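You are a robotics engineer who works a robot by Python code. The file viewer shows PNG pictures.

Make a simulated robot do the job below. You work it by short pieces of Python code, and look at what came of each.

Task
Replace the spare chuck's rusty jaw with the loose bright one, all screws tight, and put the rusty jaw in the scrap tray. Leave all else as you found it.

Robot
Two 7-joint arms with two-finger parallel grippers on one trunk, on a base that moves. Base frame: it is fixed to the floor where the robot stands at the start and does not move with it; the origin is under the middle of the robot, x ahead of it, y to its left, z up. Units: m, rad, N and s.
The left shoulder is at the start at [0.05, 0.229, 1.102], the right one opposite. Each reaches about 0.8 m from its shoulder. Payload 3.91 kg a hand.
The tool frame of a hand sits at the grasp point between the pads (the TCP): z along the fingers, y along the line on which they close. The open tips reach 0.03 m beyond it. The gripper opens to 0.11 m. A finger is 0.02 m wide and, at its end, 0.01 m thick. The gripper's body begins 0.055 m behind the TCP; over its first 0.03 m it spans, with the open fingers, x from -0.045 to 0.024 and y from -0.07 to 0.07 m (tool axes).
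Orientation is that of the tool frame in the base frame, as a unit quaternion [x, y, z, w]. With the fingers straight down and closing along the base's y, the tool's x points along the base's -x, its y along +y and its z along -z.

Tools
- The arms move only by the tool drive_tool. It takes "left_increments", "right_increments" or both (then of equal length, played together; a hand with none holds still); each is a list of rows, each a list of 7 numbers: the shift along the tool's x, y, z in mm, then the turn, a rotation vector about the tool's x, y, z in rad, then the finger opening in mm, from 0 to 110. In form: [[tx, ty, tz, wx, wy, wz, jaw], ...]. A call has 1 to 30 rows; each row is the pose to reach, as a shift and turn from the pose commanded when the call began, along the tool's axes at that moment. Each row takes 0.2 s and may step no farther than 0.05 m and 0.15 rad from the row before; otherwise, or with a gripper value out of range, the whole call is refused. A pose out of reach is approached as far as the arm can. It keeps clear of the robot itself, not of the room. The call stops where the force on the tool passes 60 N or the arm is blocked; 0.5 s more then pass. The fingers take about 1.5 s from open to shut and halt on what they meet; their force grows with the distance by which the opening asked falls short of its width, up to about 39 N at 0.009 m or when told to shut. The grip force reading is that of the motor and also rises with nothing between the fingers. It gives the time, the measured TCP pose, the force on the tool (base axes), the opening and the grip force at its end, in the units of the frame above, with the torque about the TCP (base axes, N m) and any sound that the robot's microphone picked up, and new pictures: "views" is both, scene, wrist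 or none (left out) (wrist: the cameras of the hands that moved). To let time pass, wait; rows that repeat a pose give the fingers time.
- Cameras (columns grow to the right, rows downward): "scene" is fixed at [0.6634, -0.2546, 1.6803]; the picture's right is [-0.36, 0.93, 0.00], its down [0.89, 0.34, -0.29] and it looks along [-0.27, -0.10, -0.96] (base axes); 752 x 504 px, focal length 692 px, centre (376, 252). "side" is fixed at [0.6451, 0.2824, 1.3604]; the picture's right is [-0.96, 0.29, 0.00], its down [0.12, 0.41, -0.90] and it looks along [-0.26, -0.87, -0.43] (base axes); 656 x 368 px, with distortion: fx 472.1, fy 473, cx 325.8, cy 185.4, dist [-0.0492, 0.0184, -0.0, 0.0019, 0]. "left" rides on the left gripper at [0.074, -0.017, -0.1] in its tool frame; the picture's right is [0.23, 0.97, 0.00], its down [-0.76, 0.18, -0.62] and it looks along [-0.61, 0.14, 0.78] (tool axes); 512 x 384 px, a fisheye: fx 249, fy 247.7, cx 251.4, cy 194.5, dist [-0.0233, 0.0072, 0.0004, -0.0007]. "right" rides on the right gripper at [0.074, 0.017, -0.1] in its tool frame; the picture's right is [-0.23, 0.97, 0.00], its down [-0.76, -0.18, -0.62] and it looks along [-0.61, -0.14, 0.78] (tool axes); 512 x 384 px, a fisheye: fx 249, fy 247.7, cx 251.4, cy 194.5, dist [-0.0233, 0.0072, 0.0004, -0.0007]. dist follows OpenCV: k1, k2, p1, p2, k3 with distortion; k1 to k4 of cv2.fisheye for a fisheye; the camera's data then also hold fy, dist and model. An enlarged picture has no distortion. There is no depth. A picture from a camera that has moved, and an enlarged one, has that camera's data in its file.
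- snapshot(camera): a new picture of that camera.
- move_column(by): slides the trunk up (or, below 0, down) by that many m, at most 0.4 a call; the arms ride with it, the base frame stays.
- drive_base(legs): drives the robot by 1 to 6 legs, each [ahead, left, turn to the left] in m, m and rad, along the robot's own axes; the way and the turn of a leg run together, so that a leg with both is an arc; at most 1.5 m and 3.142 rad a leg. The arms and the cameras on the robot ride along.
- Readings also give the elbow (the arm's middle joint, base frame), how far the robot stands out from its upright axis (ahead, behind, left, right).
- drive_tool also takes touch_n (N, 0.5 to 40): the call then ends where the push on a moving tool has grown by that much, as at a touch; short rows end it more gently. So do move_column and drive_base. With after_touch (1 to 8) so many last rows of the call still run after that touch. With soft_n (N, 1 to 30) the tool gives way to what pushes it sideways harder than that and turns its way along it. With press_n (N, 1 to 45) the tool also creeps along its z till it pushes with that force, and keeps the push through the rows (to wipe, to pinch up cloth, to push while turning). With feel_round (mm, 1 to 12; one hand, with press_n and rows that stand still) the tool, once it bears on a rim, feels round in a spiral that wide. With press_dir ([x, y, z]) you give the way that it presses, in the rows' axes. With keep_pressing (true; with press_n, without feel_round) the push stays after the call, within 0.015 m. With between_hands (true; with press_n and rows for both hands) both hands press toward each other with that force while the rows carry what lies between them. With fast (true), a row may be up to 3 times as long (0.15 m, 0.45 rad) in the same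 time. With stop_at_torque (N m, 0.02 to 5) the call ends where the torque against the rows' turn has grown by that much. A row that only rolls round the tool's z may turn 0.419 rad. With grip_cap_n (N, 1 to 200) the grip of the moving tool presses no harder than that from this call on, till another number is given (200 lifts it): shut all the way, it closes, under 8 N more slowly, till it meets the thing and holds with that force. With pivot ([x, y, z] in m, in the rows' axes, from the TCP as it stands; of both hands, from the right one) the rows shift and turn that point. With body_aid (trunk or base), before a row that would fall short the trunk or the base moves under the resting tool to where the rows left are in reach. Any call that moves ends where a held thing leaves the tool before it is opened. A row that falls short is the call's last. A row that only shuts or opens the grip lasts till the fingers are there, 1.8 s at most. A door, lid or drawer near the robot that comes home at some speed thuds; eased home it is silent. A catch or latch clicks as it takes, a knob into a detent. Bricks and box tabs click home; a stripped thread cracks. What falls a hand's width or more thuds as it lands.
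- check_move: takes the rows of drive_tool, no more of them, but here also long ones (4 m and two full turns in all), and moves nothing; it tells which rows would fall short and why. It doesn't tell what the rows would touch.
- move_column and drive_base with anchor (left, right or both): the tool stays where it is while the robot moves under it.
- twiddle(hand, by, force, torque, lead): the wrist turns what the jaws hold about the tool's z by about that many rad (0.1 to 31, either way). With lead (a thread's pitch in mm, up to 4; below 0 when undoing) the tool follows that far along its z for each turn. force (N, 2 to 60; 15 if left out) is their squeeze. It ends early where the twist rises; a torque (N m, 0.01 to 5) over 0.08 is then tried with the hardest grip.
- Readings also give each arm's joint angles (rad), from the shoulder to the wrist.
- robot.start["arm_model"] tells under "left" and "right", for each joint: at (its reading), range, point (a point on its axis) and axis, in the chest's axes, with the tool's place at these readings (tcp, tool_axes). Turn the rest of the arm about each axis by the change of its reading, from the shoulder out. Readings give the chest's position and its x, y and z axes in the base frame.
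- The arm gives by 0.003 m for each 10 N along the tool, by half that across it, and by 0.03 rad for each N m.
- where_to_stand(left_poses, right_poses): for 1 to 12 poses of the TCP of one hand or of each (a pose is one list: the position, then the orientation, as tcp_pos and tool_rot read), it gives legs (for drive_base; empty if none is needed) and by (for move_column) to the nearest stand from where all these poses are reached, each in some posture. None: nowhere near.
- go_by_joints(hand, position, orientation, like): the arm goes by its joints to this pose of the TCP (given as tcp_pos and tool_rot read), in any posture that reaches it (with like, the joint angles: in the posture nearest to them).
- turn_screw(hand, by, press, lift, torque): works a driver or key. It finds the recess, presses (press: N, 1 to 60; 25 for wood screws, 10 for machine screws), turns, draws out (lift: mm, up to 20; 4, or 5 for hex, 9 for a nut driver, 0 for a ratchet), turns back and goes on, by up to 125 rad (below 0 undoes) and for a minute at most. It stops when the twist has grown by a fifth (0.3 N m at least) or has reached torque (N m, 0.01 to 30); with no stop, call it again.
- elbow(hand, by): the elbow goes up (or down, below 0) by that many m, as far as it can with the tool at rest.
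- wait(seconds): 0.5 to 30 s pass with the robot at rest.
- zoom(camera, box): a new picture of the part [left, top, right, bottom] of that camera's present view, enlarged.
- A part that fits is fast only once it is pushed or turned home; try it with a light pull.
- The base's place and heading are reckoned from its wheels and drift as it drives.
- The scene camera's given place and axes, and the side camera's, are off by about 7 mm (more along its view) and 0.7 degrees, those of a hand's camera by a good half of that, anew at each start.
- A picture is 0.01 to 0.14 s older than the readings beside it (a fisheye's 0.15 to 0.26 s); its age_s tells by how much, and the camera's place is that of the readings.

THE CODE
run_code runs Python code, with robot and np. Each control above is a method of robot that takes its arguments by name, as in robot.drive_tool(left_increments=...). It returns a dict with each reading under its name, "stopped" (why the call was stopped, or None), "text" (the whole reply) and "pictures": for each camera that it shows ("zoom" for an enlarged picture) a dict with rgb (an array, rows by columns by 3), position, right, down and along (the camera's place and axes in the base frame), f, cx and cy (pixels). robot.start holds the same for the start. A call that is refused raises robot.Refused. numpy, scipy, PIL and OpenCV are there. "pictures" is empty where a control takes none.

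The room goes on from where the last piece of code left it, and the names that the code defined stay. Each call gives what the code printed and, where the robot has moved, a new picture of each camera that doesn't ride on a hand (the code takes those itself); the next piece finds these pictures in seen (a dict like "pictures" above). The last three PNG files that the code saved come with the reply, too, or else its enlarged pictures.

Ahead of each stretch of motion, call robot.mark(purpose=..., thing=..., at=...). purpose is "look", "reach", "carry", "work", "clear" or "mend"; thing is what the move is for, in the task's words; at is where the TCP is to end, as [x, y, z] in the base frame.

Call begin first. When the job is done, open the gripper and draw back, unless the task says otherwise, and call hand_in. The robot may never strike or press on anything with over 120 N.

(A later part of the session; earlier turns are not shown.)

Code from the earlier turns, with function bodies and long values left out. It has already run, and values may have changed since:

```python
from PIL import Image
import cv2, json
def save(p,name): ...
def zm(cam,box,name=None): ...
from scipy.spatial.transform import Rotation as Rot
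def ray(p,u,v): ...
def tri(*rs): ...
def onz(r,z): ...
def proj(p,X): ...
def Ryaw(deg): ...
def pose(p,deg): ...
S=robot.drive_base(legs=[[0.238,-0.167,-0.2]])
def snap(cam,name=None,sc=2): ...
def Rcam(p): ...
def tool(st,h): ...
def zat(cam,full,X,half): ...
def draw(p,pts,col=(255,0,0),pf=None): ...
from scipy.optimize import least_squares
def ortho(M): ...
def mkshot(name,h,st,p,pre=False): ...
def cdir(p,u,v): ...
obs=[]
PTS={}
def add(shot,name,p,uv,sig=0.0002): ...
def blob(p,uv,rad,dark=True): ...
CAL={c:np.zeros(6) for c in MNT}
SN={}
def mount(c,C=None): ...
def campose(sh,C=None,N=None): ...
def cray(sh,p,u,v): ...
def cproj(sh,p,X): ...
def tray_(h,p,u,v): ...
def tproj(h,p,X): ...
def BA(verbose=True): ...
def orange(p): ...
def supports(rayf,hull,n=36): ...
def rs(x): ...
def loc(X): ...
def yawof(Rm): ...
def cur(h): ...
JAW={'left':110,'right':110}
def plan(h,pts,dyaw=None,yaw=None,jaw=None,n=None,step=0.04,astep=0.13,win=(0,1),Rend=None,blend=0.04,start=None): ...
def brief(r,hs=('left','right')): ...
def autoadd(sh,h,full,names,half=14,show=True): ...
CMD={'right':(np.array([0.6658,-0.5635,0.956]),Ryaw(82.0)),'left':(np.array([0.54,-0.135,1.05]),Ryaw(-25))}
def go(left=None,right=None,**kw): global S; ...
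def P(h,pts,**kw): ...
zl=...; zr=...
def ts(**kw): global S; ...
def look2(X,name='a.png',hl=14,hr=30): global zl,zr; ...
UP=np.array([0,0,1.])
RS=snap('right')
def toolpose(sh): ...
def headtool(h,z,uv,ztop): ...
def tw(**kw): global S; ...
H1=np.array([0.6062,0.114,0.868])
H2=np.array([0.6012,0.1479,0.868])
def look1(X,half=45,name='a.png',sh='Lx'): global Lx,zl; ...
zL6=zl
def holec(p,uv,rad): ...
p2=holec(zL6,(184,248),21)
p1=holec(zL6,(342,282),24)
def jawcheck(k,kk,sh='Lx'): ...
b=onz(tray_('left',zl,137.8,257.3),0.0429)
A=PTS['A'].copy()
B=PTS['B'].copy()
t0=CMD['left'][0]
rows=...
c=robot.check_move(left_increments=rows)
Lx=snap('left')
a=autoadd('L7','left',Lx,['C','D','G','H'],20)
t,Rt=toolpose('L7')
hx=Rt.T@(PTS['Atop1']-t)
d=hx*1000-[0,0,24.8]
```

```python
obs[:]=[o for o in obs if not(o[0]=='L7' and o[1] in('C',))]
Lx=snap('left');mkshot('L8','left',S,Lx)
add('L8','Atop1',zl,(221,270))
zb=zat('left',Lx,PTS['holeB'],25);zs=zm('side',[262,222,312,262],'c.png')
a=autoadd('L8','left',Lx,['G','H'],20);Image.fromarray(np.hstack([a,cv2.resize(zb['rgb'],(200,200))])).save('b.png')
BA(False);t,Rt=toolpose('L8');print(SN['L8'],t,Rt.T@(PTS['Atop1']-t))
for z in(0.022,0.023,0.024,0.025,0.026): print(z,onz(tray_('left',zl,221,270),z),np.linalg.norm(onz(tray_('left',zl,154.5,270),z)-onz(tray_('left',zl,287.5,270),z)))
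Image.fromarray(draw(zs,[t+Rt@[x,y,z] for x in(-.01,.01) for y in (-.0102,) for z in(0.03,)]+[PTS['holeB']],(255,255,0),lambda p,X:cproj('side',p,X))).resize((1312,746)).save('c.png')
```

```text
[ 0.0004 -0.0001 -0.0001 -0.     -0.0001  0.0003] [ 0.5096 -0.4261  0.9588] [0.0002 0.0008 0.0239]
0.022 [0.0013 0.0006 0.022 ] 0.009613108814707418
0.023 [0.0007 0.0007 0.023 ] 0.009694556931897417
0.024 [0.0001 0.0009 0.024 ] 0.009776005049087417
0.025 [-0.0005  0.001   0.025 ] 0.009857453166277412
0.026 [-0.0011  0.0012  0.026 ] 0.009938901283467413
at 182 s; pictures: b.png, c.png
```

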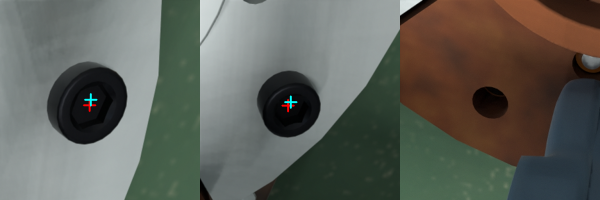

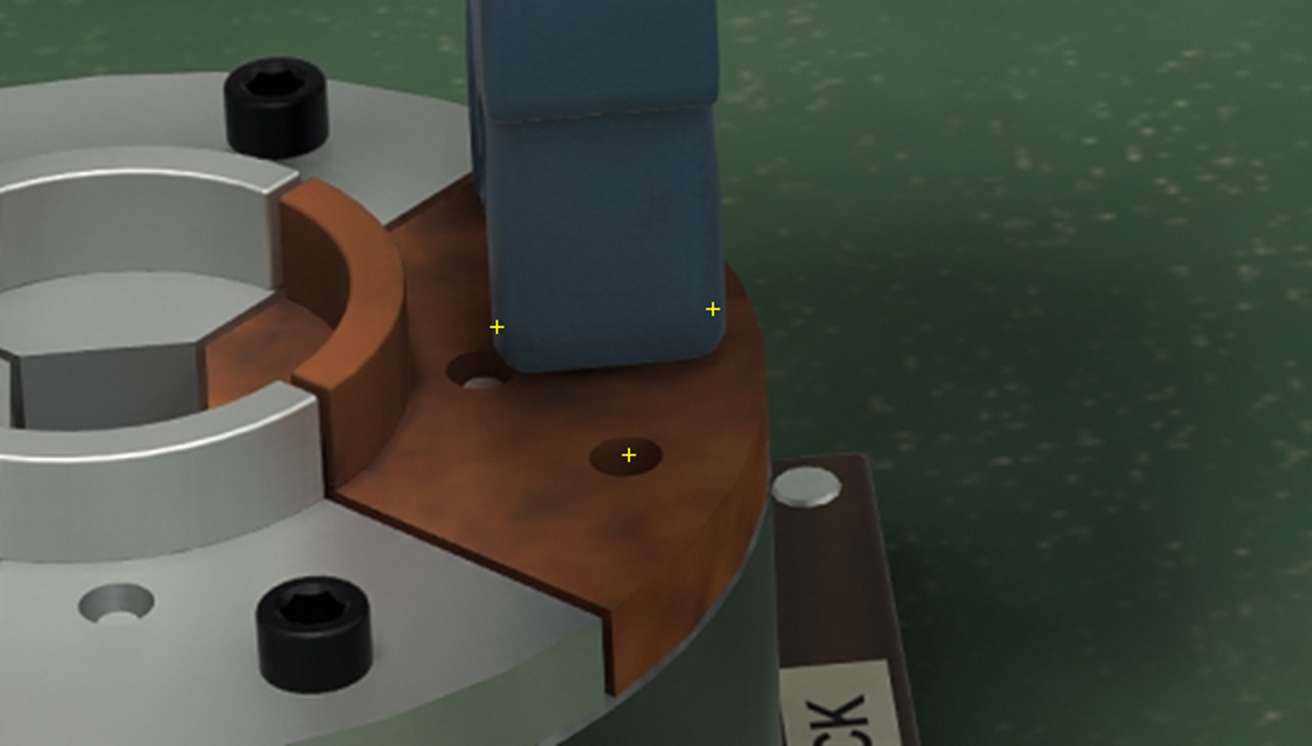

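```python
robot.mark(purpose='work',thing='first screw of the rusty jaw',at=[A[0],A[1],0.966])
go(left=[[0.3,0.9,-1.0,0,0,0,14]])
tw(by=-25,lead=-1,force=15)
look2(A+[0,0,0.006],hl=34,hr=16)
```

```text
stopped: None | clock 182.2
left [0.51, -0.4267, 0.9609] yaw 172.2 z [ 0.     0.004 -1.   ] F [-0.7, 0.1, 0.7] T [0.03, -0.02, -0.02] w 0.014 gf 0.0 q [1.89, -0.269, -1.703, 1.398, -1.225, 1.419, 1.696]
  > left joints allow a turn about the tool's z of: [4.712, -1.396]
stopped: it has come off its thread and is still held | clock 216.8
left [0.5097, -0.4264, 0.9672] yaw -126.0 z [ 0.  0. -1.] F [-0.3, 0.3, 0.3] T [-0.01, 0.03, -0.04] w 0.0087 gf 24.0 q [1.937, -0.269, -1.723, 1.401, -1.175, 1.396, 2.765]
  > fingers rolled: -16.755
  > strokes: 6
  > stopped: it has come off its thread and is still held
at 217 s; pictures: scene, side, a.png
```

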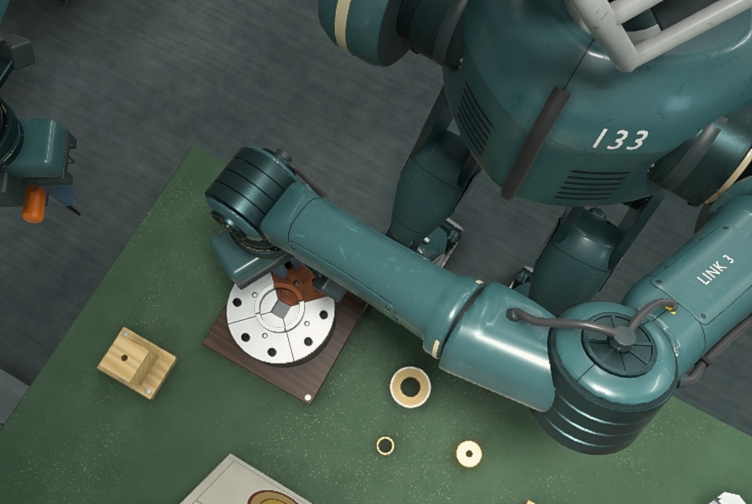

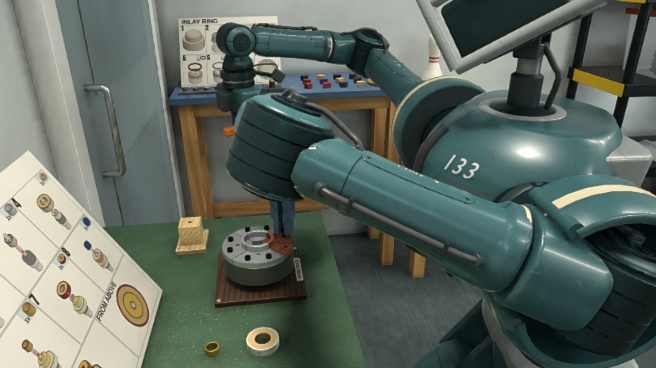

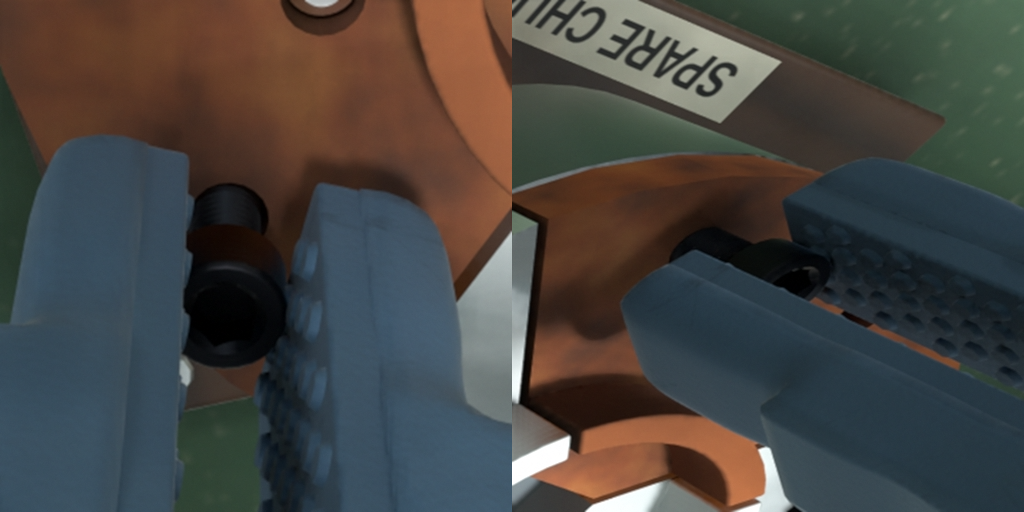

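```python
Lx=snap('left');mkshot('L9','left',S,Lx)
add('L9','s2h',zl,(232,314));add('RS','s2h',zr,(280,281),.0004)
a=autoadd('L9','left',Lx,['C','D','E'],24);Image.fromarray(a).save('b.png')
BA(False);t,Rt=toolpose('L9');h2t=Rt.T@(PTS['s2h']-t);print(h2t,onz(tray_('left',zl,232,314),0.0246))
ST=h2t+[0,0,0.0183]
JAW['left']=0;H1=PTS['h1'].copy();H2=PTS['h2'].copy()
tgt=H1+[0.0012,0,0.007]-Ryaw(188)@ST;t0=CMD['left'][0]
rows=P('left',[[t0[0],t0[1],1.005],[0.56,-0.2,1.0],[tgt[0],tgt[1],0.975],tgt],yaw=188,blend=0.05,win=(0.08,0.9))
c=robot.check_move(left_increments=rows);print(len(rows),c['text'],tgt,rows[0],rows[1])
if 'every row' in c['text'] and np.hypot(*ST[:2])<0.003:
    robot.mark(purpose='carry',thing='first screw, to the other hole of the bright jaw',at=[H1[0],H1[1],0.904])
    go(left=rows)
    look1((H1+H2)/2+[-0.003,-0.01,0],55,sh='L10')
```

```text
[ 0.0002 -0.0001  0.0237] [-0.0002  0.0004  0.0246]
17 every row is in reach [0.6077 0.113  0.9179] [0.0647192529456697, -0.023753478248636984, -19.39887556363789, -3.8484368177386966e-20, -2.0208966393683745e-20, 6.287756348335726e-21, 0.0] [28.90864017829305, -12.586955676111323, -36.13549821463244, 6.4047067690864915e-06, -1.6925433443474694e-06, 0.01344328647882286, 0.0]
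stopped: None | clock 220.5
left [0.6063, 0.1142, 0.9165] yaw -171.9 z [-0.002 -0.002 -1.   ] F [-1.0, -0.4, 1.3] T [0.0, 0.01, 0.04] w 0.0087 gf 23.8 q [1.833, 1.609, -1.803, 2.238, -1.559, 1.599, 0.984]
  > left joints allow a turn about the tool's z of: [3.84, -1.92]
at 221 s; pictures: scene, side, b.png, a.png
```

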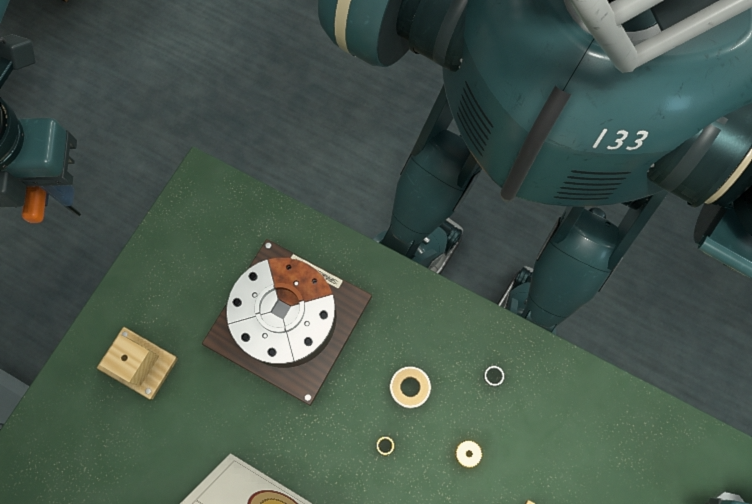

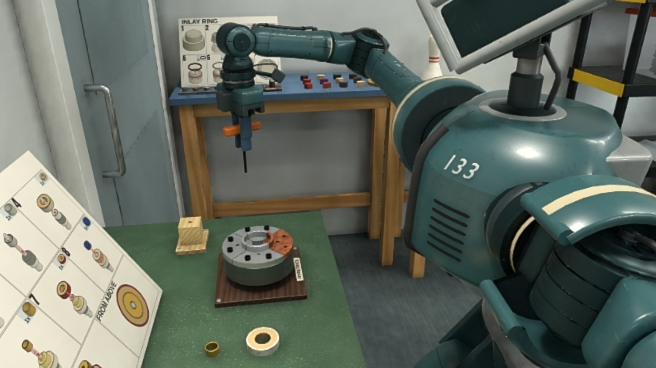

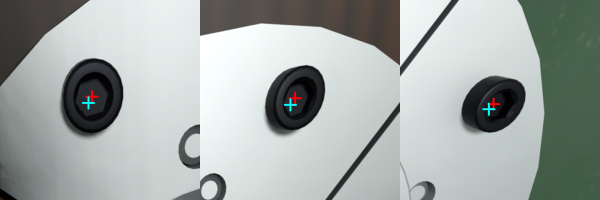

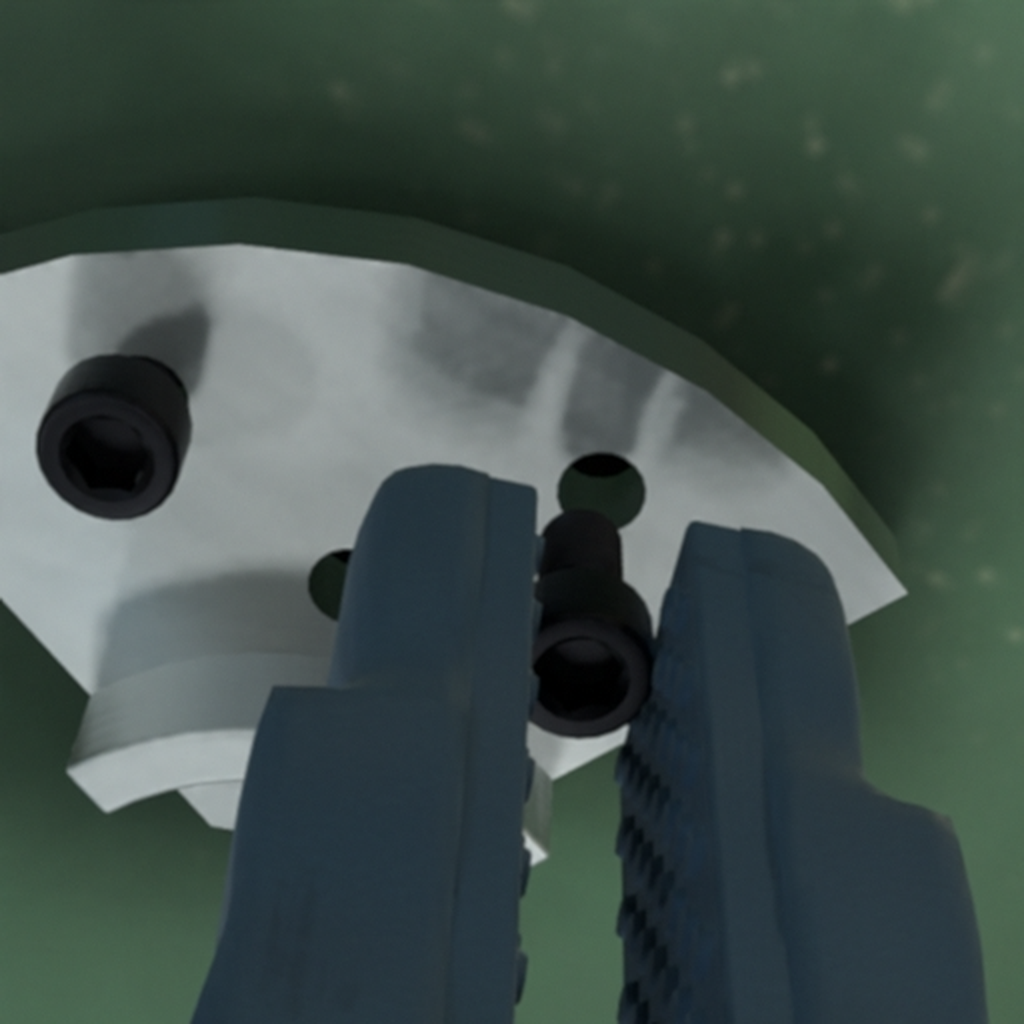

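```python
zL10=zl;t,Rt=toolpose('L10');zg=t[2]-H1[2];print(t,zg)
print('head',onz(tray_('left',zl,293,339),0.0242))
a=onz(tray_('left',zl,300.5,246.3),zg);b=onz(tray_('left',zl,290.5,273.8),0.0425);d=(a-b)*1000;print(a,b,d)
go(left=[[d[0]+0.4,d[1],d[2]-3,0,0,0,0],[d[0]+0.4,d[1],d[2]-1.5,0,0,0,0]])
look1(H1+[-0.003,0.005,0],45);print(toolpose('Lx')[0])
```

```text
[0.6066 0.1145 0.9162] 0.04735086785840581
head [-0.0001  0.0002  0.0242]
[0.0017 0.0009 0.0474] [-0.0005 -0.0001  0.0425] [2.2181 0.9904 4.8509]
stopped: None | clock 221.3
left [0.6089, 0.1127, 0.9132] yaw -171.9 z [ 0.    -0.002 -1.   ] F [-0.7, -0.9, 0.2] T [-0.01, -0.01, -0.03] w 0.0087 gf 23.7 q [1.824, 1.599, -1.808, 2.225, -1.566, 1.587, 0.986]
  > left joints allow a turn about the tool's z of: [3.84, -1.92]
[0.61   0.1129 0.914 ]
at 221 s; pictures: scene, side, a.png
```

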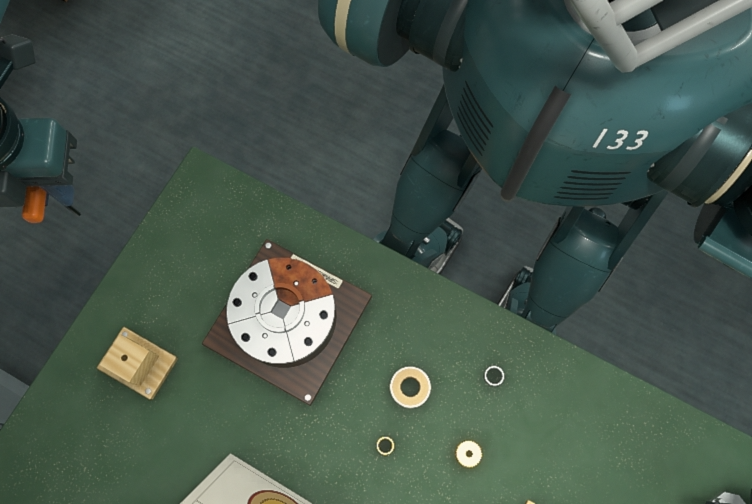

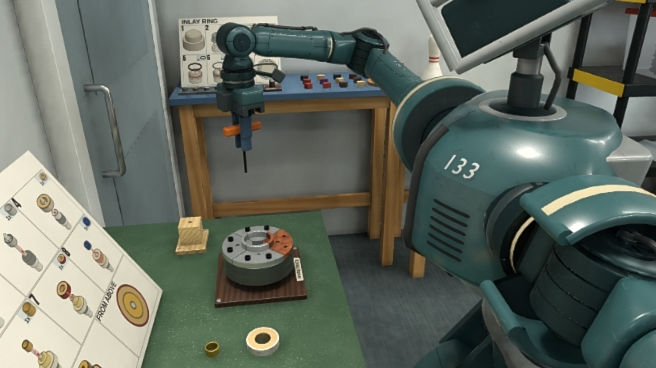

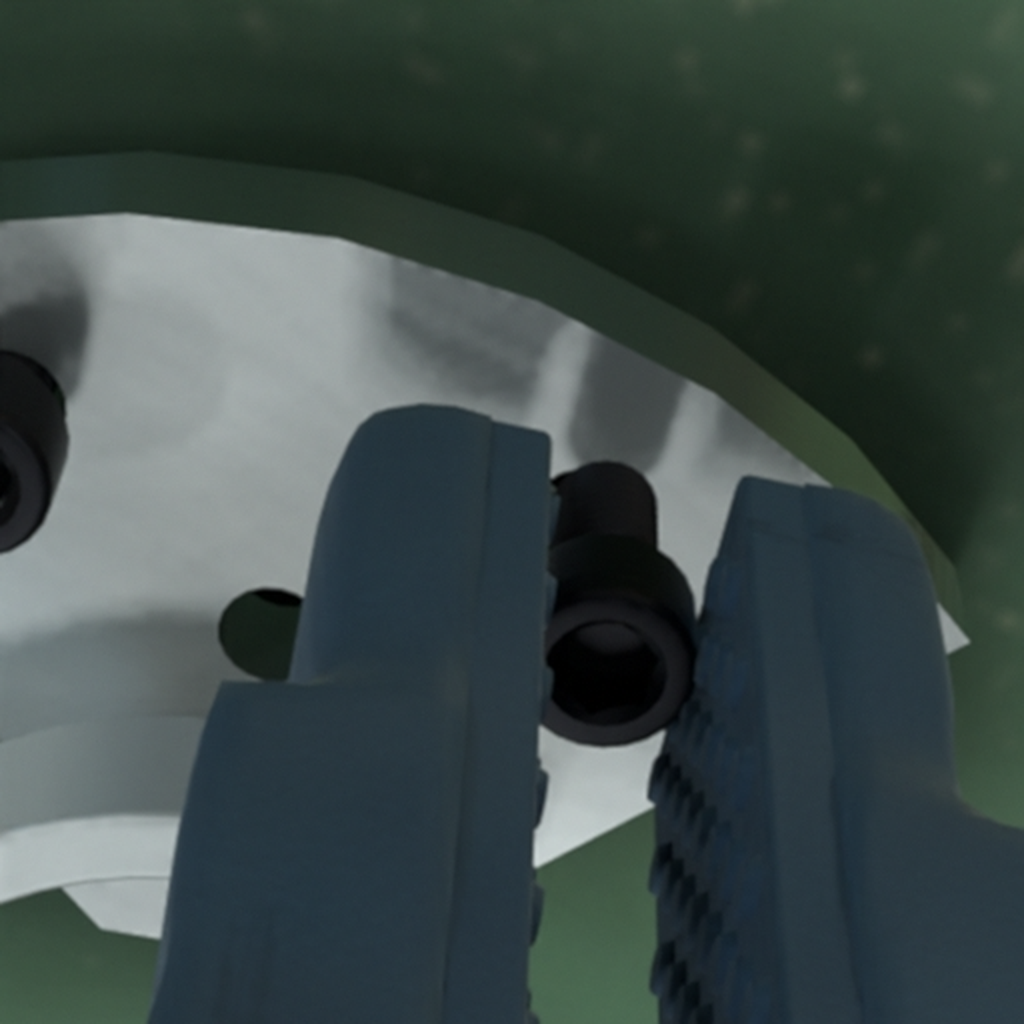

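```python
from scipy.ndimage import map_coordinates, gaussian_filter
V6=np.array([(117.6,471),(222,425),(334,396),(453,389),(571,404),(680,440),(771,492),(843,560),(891.6,636)])/2-0.25
f=lambda z:np.linalg.norm(onz(cray('L6',zL6,*p1),z)-onz(cray('L6',zL6,*p2),z))-0.03415
from scipy.optimize import brentq
zp=brentq(f,0.86,0.88);a=onz(cray('L6',zL6,*p1),zp);b=onz(cray('L6',zL6,*p2),zp);jy=(b-a)/np.linalg.norm(b-a);jx=np.cross(jy,UP);O=(a+b)/2-jx*0.0464
print(zp,O,np.degrees(np.arctan2(jx[1],jx[0])))
for uv in list(V6)+[np.array([620,769])/2,np.array([172,548])/2]:
    X=onz(cray('L6',zL6,*uv),zp)-O;print((X@jx*1000).round(2),(X@jy*1000).round(2),(np.hypot(X@jx,X@jy)*1000).round(2),np.degrees(np.arctan2(X@jy,X@jx)).round(2))
Cc=np.mean([PTS[k] for k in 'ABCDEFGH'],0);print(Cc,np.linalg.norm((PTS['A']+PTS['B'])/2-Cc))
```

```text
0.8683665429694967 [0.5581 0.1233 0.8684] 8.16073722593418
43.46 42.2 60.58 44.16
50.64 32.87 60.37 32.98
56.06 22.77 60.51 22.11
59.38 11.66 60.52 11.11
60.54 0.0 60.54 0.0
59.45 -11.73 60.59 -11.16
56.26 -22.73 60.68 -22.0
50.76 -33.09 60.59 -33.1
43.41 -42.05 60.44 -44.09
19.88 -19.25 27.67 -44.08
36.16 35.47 50.65 44.45
[ 0.5578 -0.4169  0.9304] 0.046389586495996706
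at 221 s; pictures: none, as the robot has not moved
```

```python
HA=np.radians(44.12)
def pol(r,a,z=0): return np.array([r*np.cos(a),r*np.sin(a),z])
def seg(a,b,n): 
    d=(b-a)/np.linalg.norm(b-a); return [(a+(b-a)*u,d) for u in (np.arange(n)+.5)/n]
def circ(c,r,n,a0=0,a1=2*np.pi): return [(np.array(c)+pol(r,a),pol(1,a+np.pi/2)) for a in a0+(a1-a0)*(np.arange(n)+.5)/n]
VS=[pol(0.0605,a) for a in np.linspace(-HA,HA,9)]
E_out=sum([seg(VS[i],VS[i+1],8) for i in range(8)],[])
E_side=seg(pol(0.029,HA),VS[-1],20)+seg(pol(0.029,-HA),VS[0],20)
E_pin=circ([0.0342,0,0],0.0033,16);E_holes=circ([0.0464,0.017075,0],0.0033,16)+circ([0.0464,-0.017075,0],0.0033,16)
def edgefit(views,E,t0,Rj,search=(14,7,4),tilt_sig=0.002,pos_sig=0.003,mincon=4):
    """views: (picture, projection function); pose of the model t0,Rj refined"""
    x=np.zeros(6); Pm=np.array([e[0] for e in E]); Dm=np.array([e[1] for e in E])
    ims=[gaussian_filter(p['rgb'].astype(float),(1,1,0)) for p,_ in views]
    for sr in search:
        M=[]; Rm=Rj@Rot.from_rotvec(x[3:]).as_matrix(); W=Pm@Rm.T+t0+x[:3]
        for vi,((p,pf),im) in enumerate(zip(views,ims)):
            for i in range(len(E)):
                q=pf(p,W[i]); tq=pf(p,W[i]+1e-4*Rm@Dm[i])-q; n=np.array([-tq[1],tq[0]])/np.linalg.norm(tq)
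                if not(sr<q[0]<im.shape[1]-sr-1 and sr<q[1]<im.shape[0]-sr-1): continue
                s=np.arange(-sr,sr+.01,0.25); pr=np.array([map_coordinates(im[...,c],[q[1]+s*n[1],q[0]+s*n[0]],order=1) for c in range(3)])
                g=np.linalg.norm(gaussian_filter(np.gradient(pr,0.25,axis=1),(0,2)),axis=0); k=g.argmax()
                if g[k]>mincon and 0<k<len(s)-1: M.append((vi,i,q+s[k]*n,n))
        def res(x):
            W=Pm@(Rj@Rot.from_rotvec(x[3:]).as_matrix()).T+t0+x[:3]
            r=np.array([(views[vi][1](views[vi][0],W[i])-q)@n for vi,i,q,n in M]); c=sr/6
            r=np.sign(r)*c*np.sqrt(np.log1p((r/c)**2))
            return np.r_[r,x[:3]/pos_sig,x[3:5]/tilt_sig]
        sol=least_squares(res,x,x_scale=0.001);x=sol.x
    Rm=Rj@Rot.from_rotvec(x[3:]).as_matrix(); W=Pm@Rm.T+t0+x[:3]; outs=[]
    for p,pf in views:
        im=cv2.resize(p['rgb'],None,fx=2,fy=2,interpolation=cv2.INTER_CUBIC)
        for w in W: cv2.circle(im,tuple(int(round(v*2+0.5)) for v in pf(p,w)),2,(255,0,0),-1)
        outs.append(im)
    print('fit',x*1000,'inliers',(np.abs(sol.fun[:len(M)])<0.6).sum(),'/',len(M))
    return t0+x[:3],Rm,outs
JO=O.copy();JR=np.array([jx,jy,UP]).T
tl=lambda p,X:tproj('left',p,X)
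def jaw_in_tool(E,half=75):
    look1(JO+JR@[0.04,0,0],half); t,Rt=toolpose('Lx')
    tj,Rj,outs=edgefit([(zl,tl)],E,Rt.T@(JO-t),Rt.T@JR); Image.fromarray(outs[0]).save('a.png'); return tj,Rj
tj,Rj=jaw_in_tool(E_out+E_side+E_pin)
print('hole',tj+Rj@[0.0464,-0.017075,0],'tip',onz(tray_('left',zL10,290.5,273.8),0.0425))
```

```text
fit [ 0.3453  0.0375  0.1258 -0.1112 -0.3299  9.7009] inliers 87 / 96
hole [-0.003  -0.001   0.0457] tip [-0.0005 -0.0001  0.0425]
at 221 s; pictures: a.png
```

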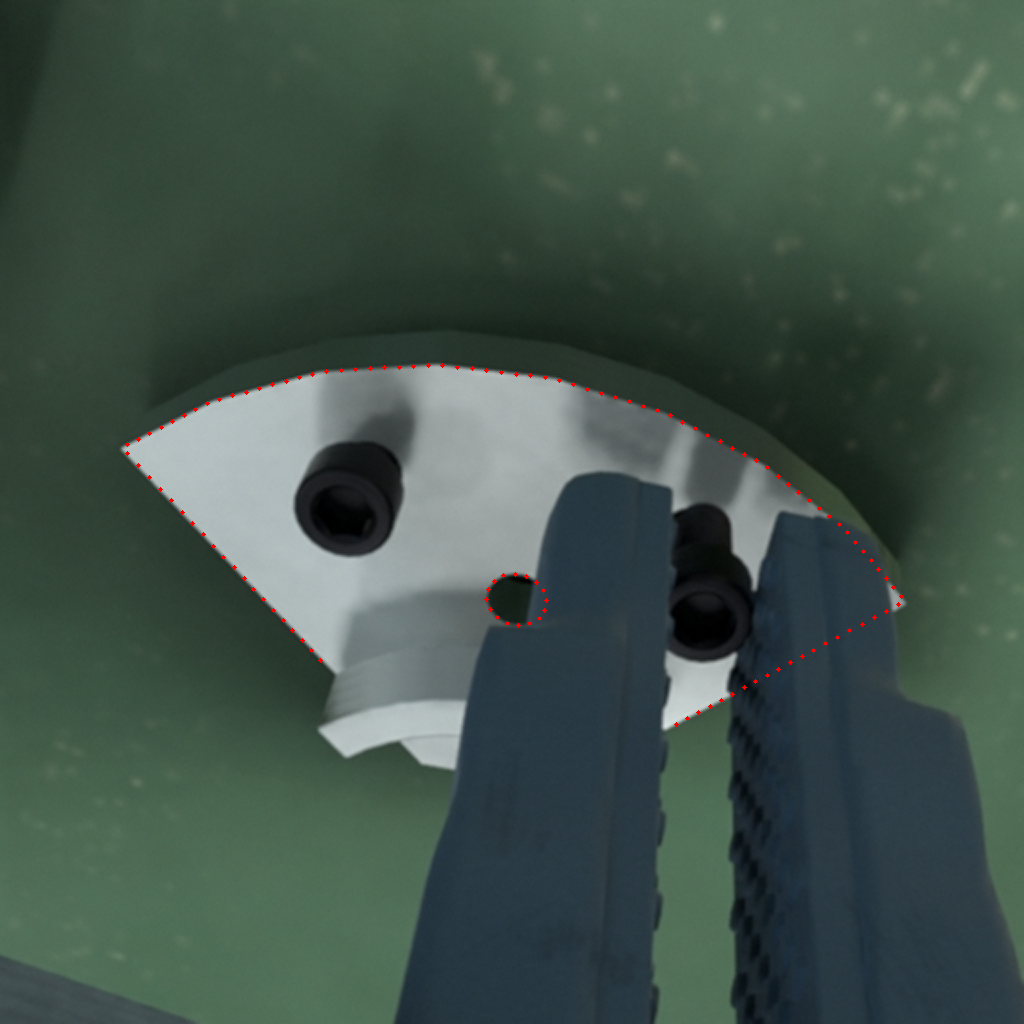

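```python
go(left=[[-2.6,-0.9,2.0,0,0,0,0]])
tj,Rj=jaw_in_tool(E_out+E_side+E_pin)
ST=onz(tray_('left',zL10,290.5,273.8),0.0425);d=(tj+Rj@[0.0464,-0.017075,0]-ST)*1000;print(d)
```

```text
stopped: None | clock 221.9
left [0.6068, 0.1128, 0.9122] yaw -171.9 z [ 0.    -0.002 -1.   ] F [0.8, 0.6, -0.2] T [-0.02, -0.01, -0.03] w 0.0087 gf 23.8 q [1.82, 1.609, -1.808, 2.236, -1.569, 1.585, 0.986]
  > left joints allow a turn about the tool's z of: [3.84, -1.92]
fit [-0.4862  0.3838 -0.3418  0.0482 -0.5172  8.6864] inliers 96 / 101
[0.0251 0.1243 1.3002]
at 222 s; pictures: scene, side, a.png
```

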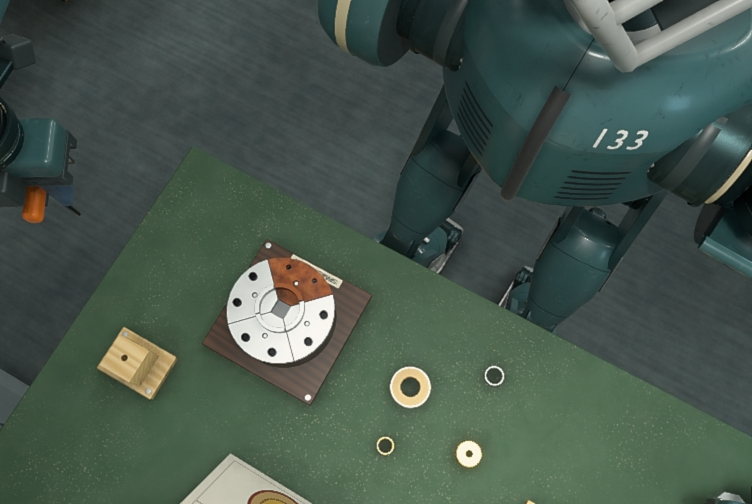

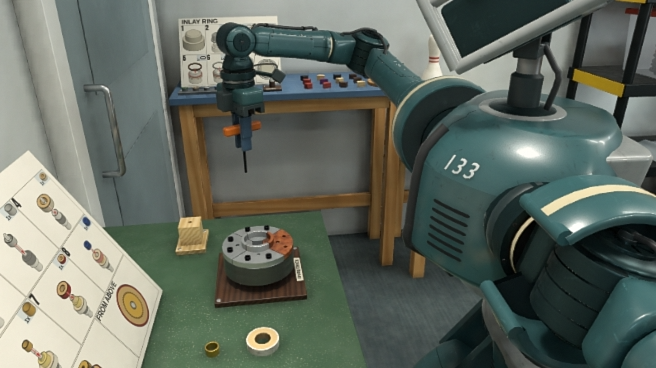

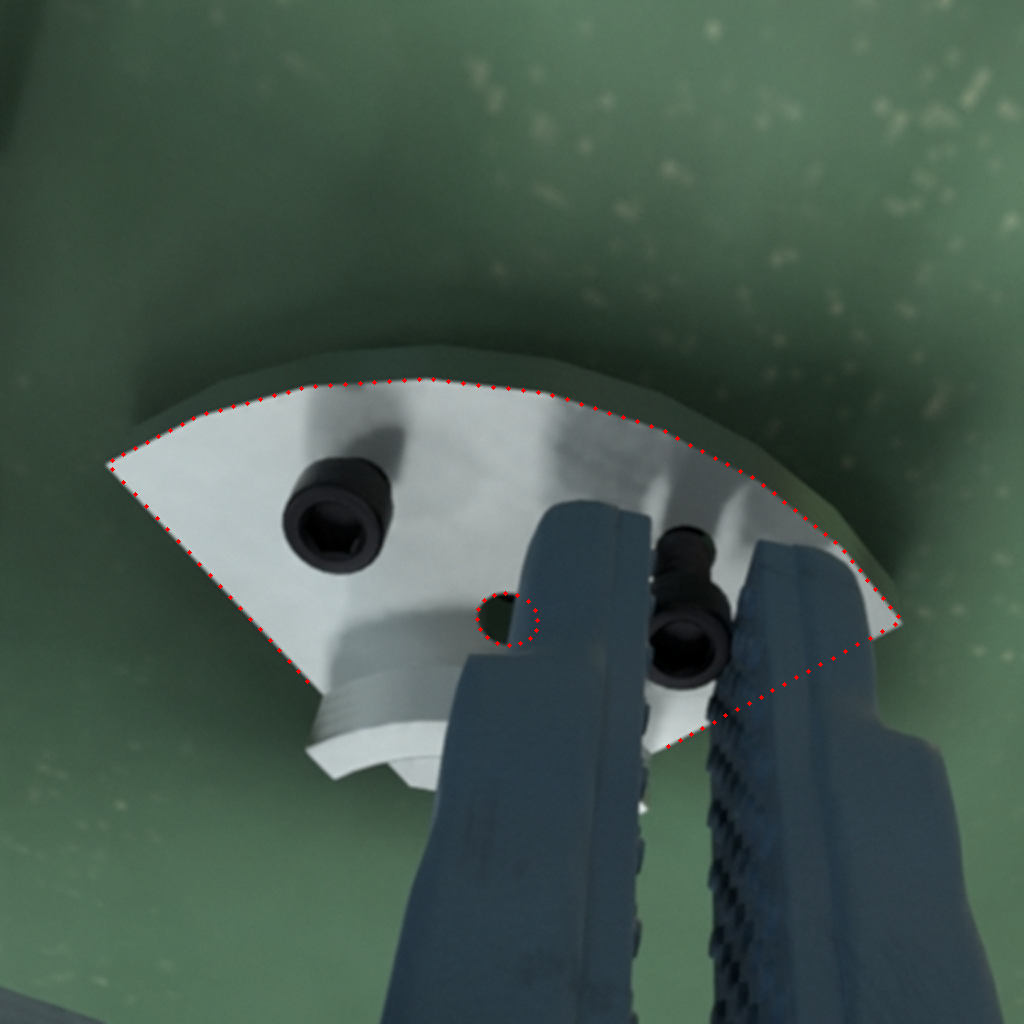

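```python
go(left=[[0,0,z,0,0,0,0] for z in(1.5,3,5,7,8.5)],touch_n=3)
tj,Rj=jaw_in_tool(E_out+E_side+E_pin);print((tj+Rj@[0.0464,-0.017075,0]-ST)*1000)
t,Rt=toolpose('Lx');JO=t+Rt@tj;JR=Rt@Rj;print(JO,np.degrees(np.arctan2(JR[1,0],JR[0,0])))
Cc=np.mean([PTS[k] for k in 'ABCDEFGH'],0); ex=(PTS['E']+PTS['F']-PTS['A']-PTS['B']);ex[2]=0;ex/=np.linalg.norm(ex);ey=np.cross(UP,ex)
CO=np.array([Cc[0],Cc[1],0.928]);CR=np.array([-ex,-ey,UP]).T
vS=zm('scene',[255,245,345,315]);vD=zm('side',[235,218,305,265]);vR=zat('right',RS,CO+CR@[0.035,0,0],26)
pS=lambda p,X:cproj('scene',p,X);pD=lambda p,X:cproj('side',p,X);pR=lambda p,X:cproj('RS',p,X)
CO,CR,outs=edgefit([(vS,pS),(vD,pD),(vR,pR)],E_out+E_pin+E_holes,CO,CR,search=(8,5,3))
print(CO,CR)
Image.fromarray(np.hstack([cv2.resize(o,(int(o.shape[1]*600/o.shape[0]),600),interpolation=cv2.INTER_AREA) for o in outs])).save('b.png')
```

```text
stopped: None | clock 223.2
left [0.6066, 0.1124, 0.903] yaw -171.9 z [ 0.    -0.002 -1.   ] F [-0.2, 0.4, -0.2] T [0.0, 0.0, 0.03] w 0.0087 gf 24.2 q [1.801, 1.607, -1.82, 2.236, -1.588, 1.559, 0.986]
  > left joints allow a turn about the tool's z of: [3.84, -1.92]
fit [ 0.8418  0.7771  1.6729 -0.0894 -0.4466  8.6187] inliers 85 / 97
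[ 0.7269  0.2515 -6.1225]
[0.559  0.1226 0.8667] 8.654552240836496
fit [ 0.0617  0.2909 -0.2923  2.2913  0.6177  3.9492] inliers 167 / 246
[ 0.5578 -0.4166  0.9277] [[-0.9898 -0.1422 -0.0003]
 [ 0.1422 -0.9898  0.0024]
 [-0.0006  0.0023  1.    ]]
at 223 s; pictures: scene, side, a.png
```

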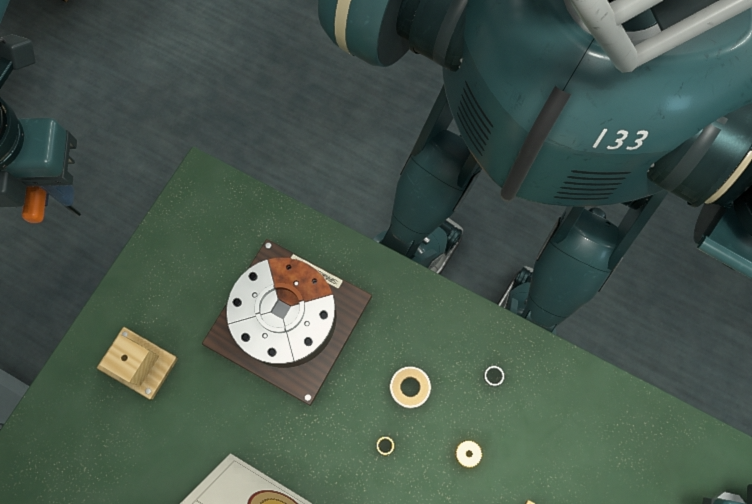

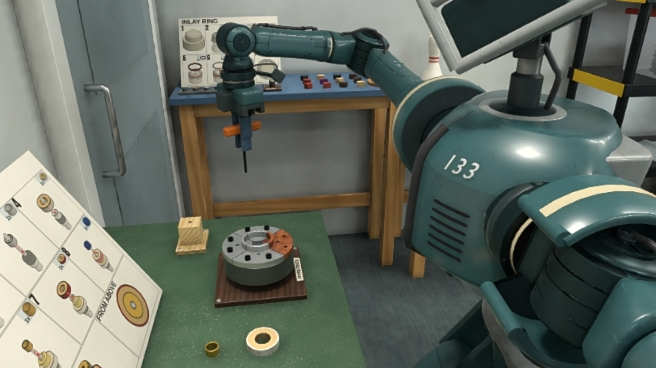

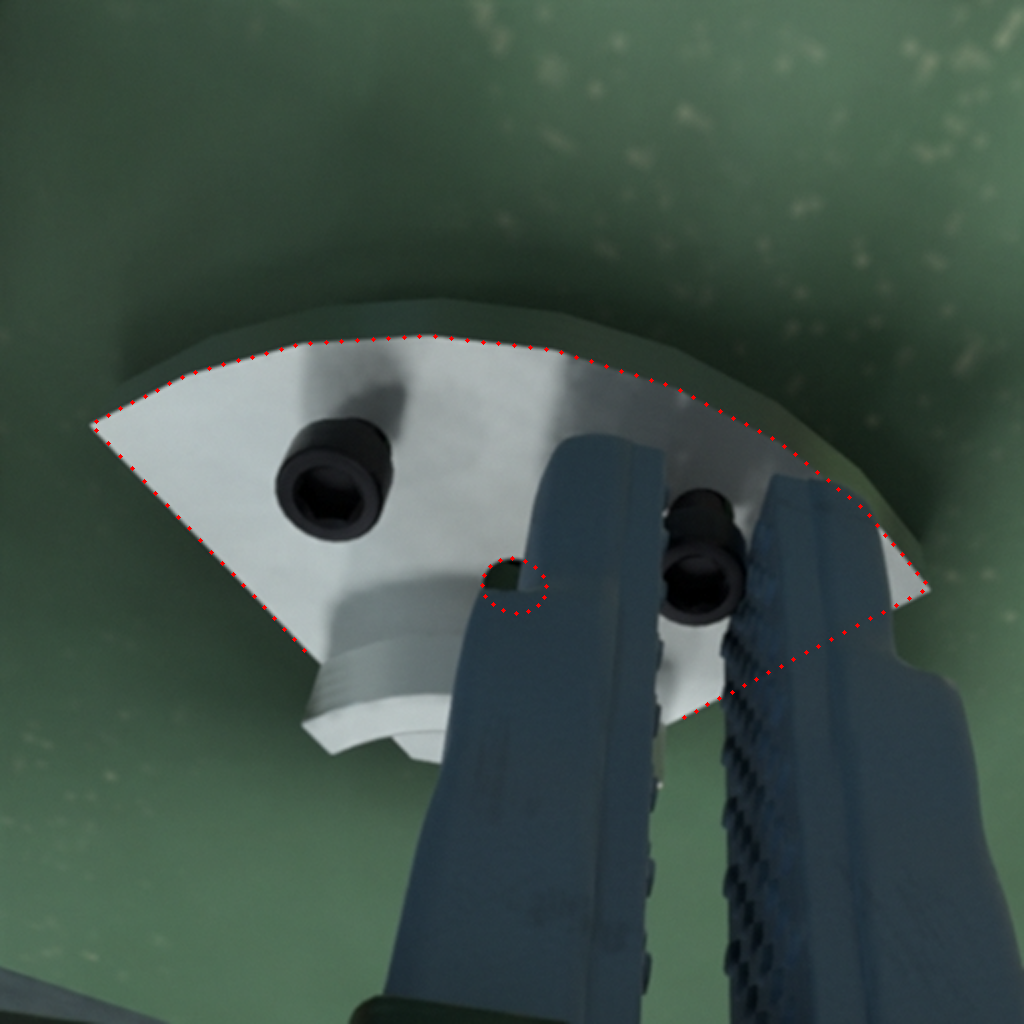

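```python
robot.mark(purpose='clear',thing='first screw',at=(CMD['left'][0]).tolist())
go(left=[[0,0,0,0,0,0,17]])
G=CO+CR@[0.02435,0,0]
robot.mark(purpose='reach',thing='rusty jaw',at=[G[0],G[1],0.9592])
t0=CMD['left'][0]
rows=P('left',[[t0[0],t0[1],0.975],[0.56,-0.2,1.005],[G[0]+0.0008,G[1],1.012],[G[0]+0.0008,G[1],0.98]],yaw=81.8,blend=0.04,win=(0.08,0.95))
c=robot.check_move(left_increments=rows);print(len(rows),c['text'])
def seat_in_tool(O_,R_,E,half=80,search=(14,7,4)):
    look1(O_+R_@[0.035,0,0],half); t,Rt=toolpose('Lx')
    tj,Rj,outs=edgefit([(zl,tl)],E,Rt.T@(O_-t),Rt.T@R_,search=search); Image.fromarray(outs[0]).save('a.png'); return tj,Rj
if 'every row' in c['text']:
    go(left=rows)
    tj,Rj=seat_in_tool(CO,CR,E_out+E_side+E_pin+E_holes);print(tj+Rj@[0.02435,0,0],Rj)
```

```text
stopped: None | clock 224.2
left [0.6066, 0.1124, 0.903] yaw -171.9 z [ 0.    -0.002 -1.   ] F [-0.3, -1.5, -0.8] T [-0.02, -0.01, 0.02] w 0.0165 gf 0.0 q [1.801, 1.607, -1.82, 2.236, -1.588, 1.559, 0.986]
  > left joints allow a turn about the tool's z of: [3.84, -1.92]
18 every row is in reach
stopped: None | clock 228.2
left [0.5343, -0.4121, 0.9822] yaw 81.8 z [ 0.002  0.001 -1.   ] F [0.4, -0.2, 0.8] T [0.01, 0.01, 0.0] w 0.0165 gf 0.1 q [1.813, -0.19, -1.58, 1.41, -1.328, 1.557, 0.098]
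  > left joints allow a turn about the tool's z of: [2.967, -3.142]
fit [ 1.1457 -1.4785 -2.0519  0.1351 -0.1961  4.6021] inliers 75 / 114
[ 0.0032 -0.0015  0.0519] [[ 0.0055  1.     -0.0038]
 [ 1.     -0.0055 -0.0009]
 [-0.0009 -0.0038 -1.    ]]
at 228 s; pictures: scene, side, a.png
```

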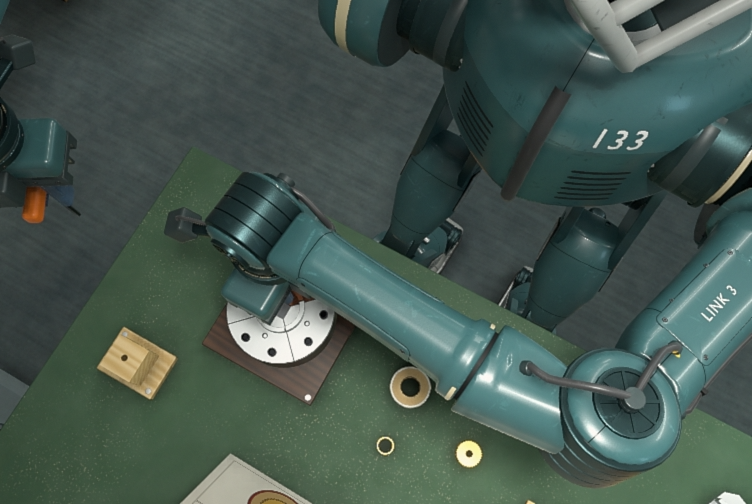

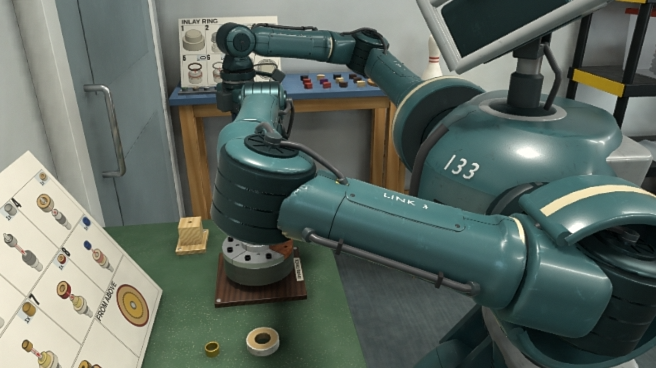

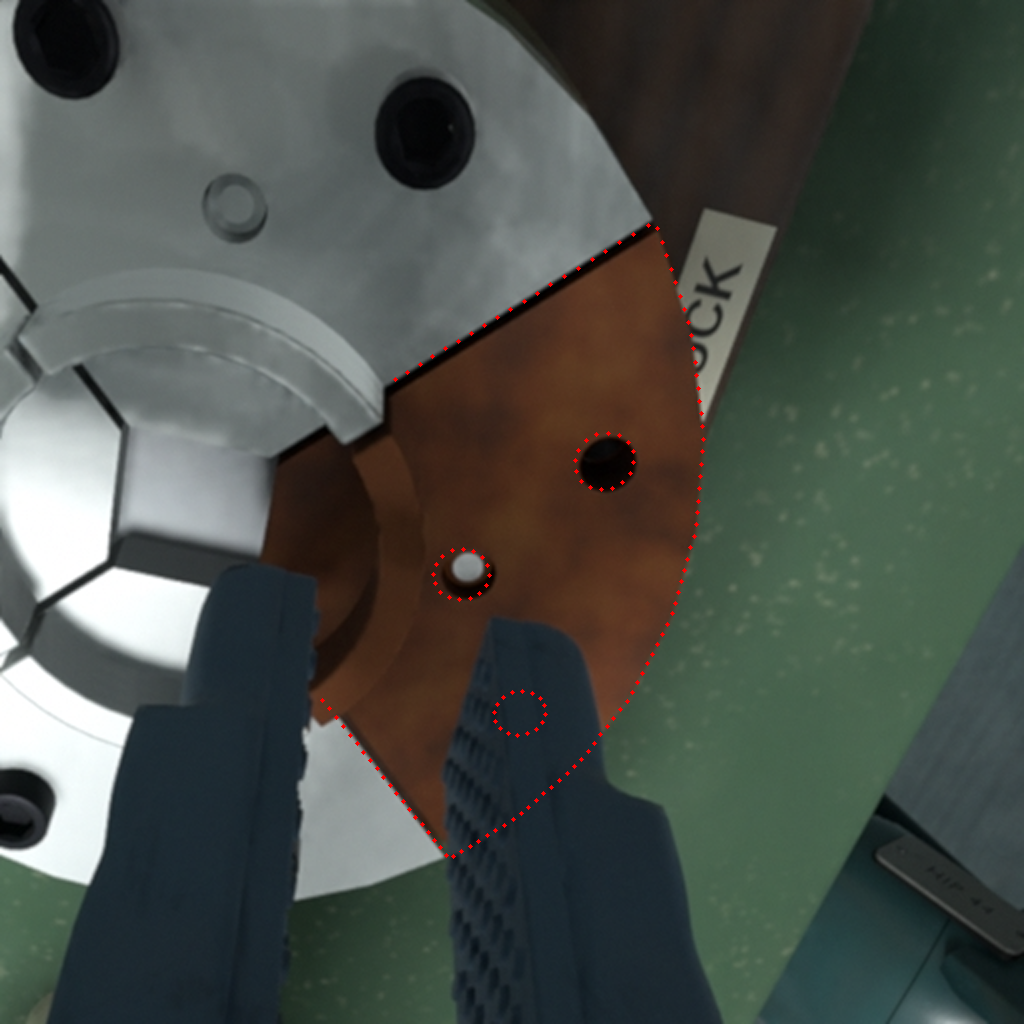

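```python
def rotE(E,deg):
    Rz=Rot.from_euler('z',deg,degrees=True).as_matrix(); return [(Rz@p,Rz@d) for p,d in E]
E_ch=sum([rotE(E_out[::2]+E_pin[::2],a) for a in(90,180,270)],[])+rotE(E_side[20:],90)+rotE(E_side[:20],270)
def chuck_in_tool(search=(14,7,4)):
    global Lx
    Lx=snap('left');mkshot('Lx','left',S,Lx);t,Rt=toolpose('Lx')
    vs=[(zat('left',Lx,CO+CR@q,62),tl) for q in([0.012,0.038,0],[0.01,-0.03,0],[-0.04,0,0])]
    tj,Rj,outs=edgefit(vs,E_ch,Rt.T@(CO-t),Rt.T@CR,search=search)
    Image.fromarray(cv2.resize(np.hstack(outs),(1536,512),interpolation=cv2.INTER_AREA)).save('a.png'); return tj,Rj
tc,Rc_=chuck_in_tool();g=tc+Rc_@[0.02435,0,0];print(g,Rc_)
t,Rt=toolpose('Lx');tj,Rj,_=edgefit([(zl,tl)],E_out+E_pin+E_holes,tc,Rc_,search=(6,4));print(tj+Rj@[0.02435,0,0])
```

```text
fit [-0.4017  0.1031  1.9167 -0.4644  0.2316 -0.0363] inliers 145 / 171
[0.0016 0.0001 0.0559] [[ 0.0008  1.     -0.0032]
 [ 1.     -0.0008 -0.0005]
 [-0.0005 -0.0032 -1.    ]]
fit [-0.1034 -0.0597  0.2692 -0.2732  0.1208  1.7143] inliers 61 / 75
[0.0015 0.     0.0561]
at 228 s; pictures: a.png
```

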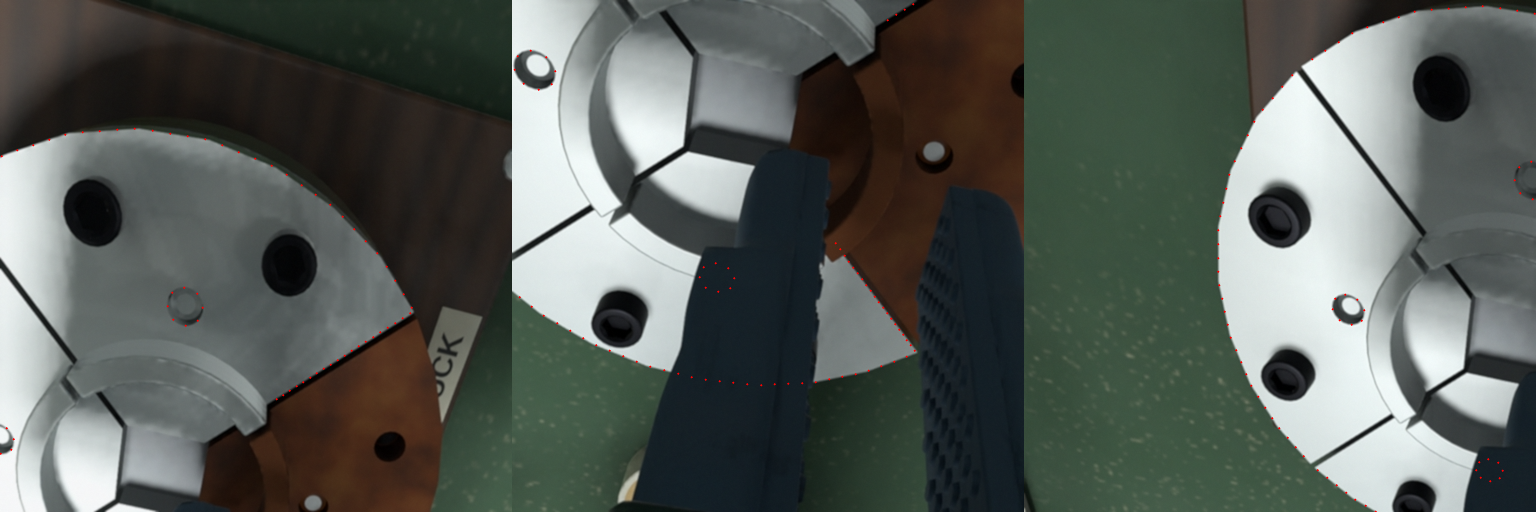

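```python
go(left=[[1.2,0.05,10,0,0,0,17],[1.5,0.05,19,0,0,0,17],[1.5,0.05,24,0,0,0,17]],touch_n=4)
tc,Rc_=chuck_in_tool();g=tc+Rc_@[0.02435,0,0];print(g,Rc_[:,0])
if not S['stopped'] and abs(g[1])<0.001 and abs(g[0])<0.0015:
    go(left=[[0,0,0,0,0,0,0]],grip_cap_n=200)
    tc,Rc_=chuck_in_tool();g=tc+Rc_@[0.02435,0,0];print(g,Rc_[:,0])
    look2(G+[0,0,0.006],name='b.png',hl=50,hr=24)
    SEAT=(CMD['left'][0].copy(),CMD['left'][1].copy(),tc.copy(),Rc_.copy())
```

```text
stopped: stopped in row 3 (left hand): the force on the tool changed by as much as was asked; the commanded pose now lies on the row's line, as far along as the tool got | clock 230.0
left [0.5343, -0.413, 0.9592] yaw 81.9 z [ 0.003 -0.    -1.   ] F [-0.1, 0.0, 0.9] T [-0.02, 0.02, -0.01] w 0.0165 gf 0.1 q [1.777, -0.195, -1.616, 1.419, -1.36, 1.518, 0.106]
  > left joints allow a turn about the tool's z of: [2.967, -2.967]
  > stopped in row 3 (left hand): the force on the tool changed by as much as was asked; the commanded pose now lies on the row's line, as far along as the tool got
fit [-0.7197 -0.3206 -0.8415 -0.9058 -0.1321 -1.8336] inliers 111 / 140
[-0.0001  0.0001  0.0304] [-0.003   1.     -0.0022]
at 230 s; pictures: scene, side, a.png
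```

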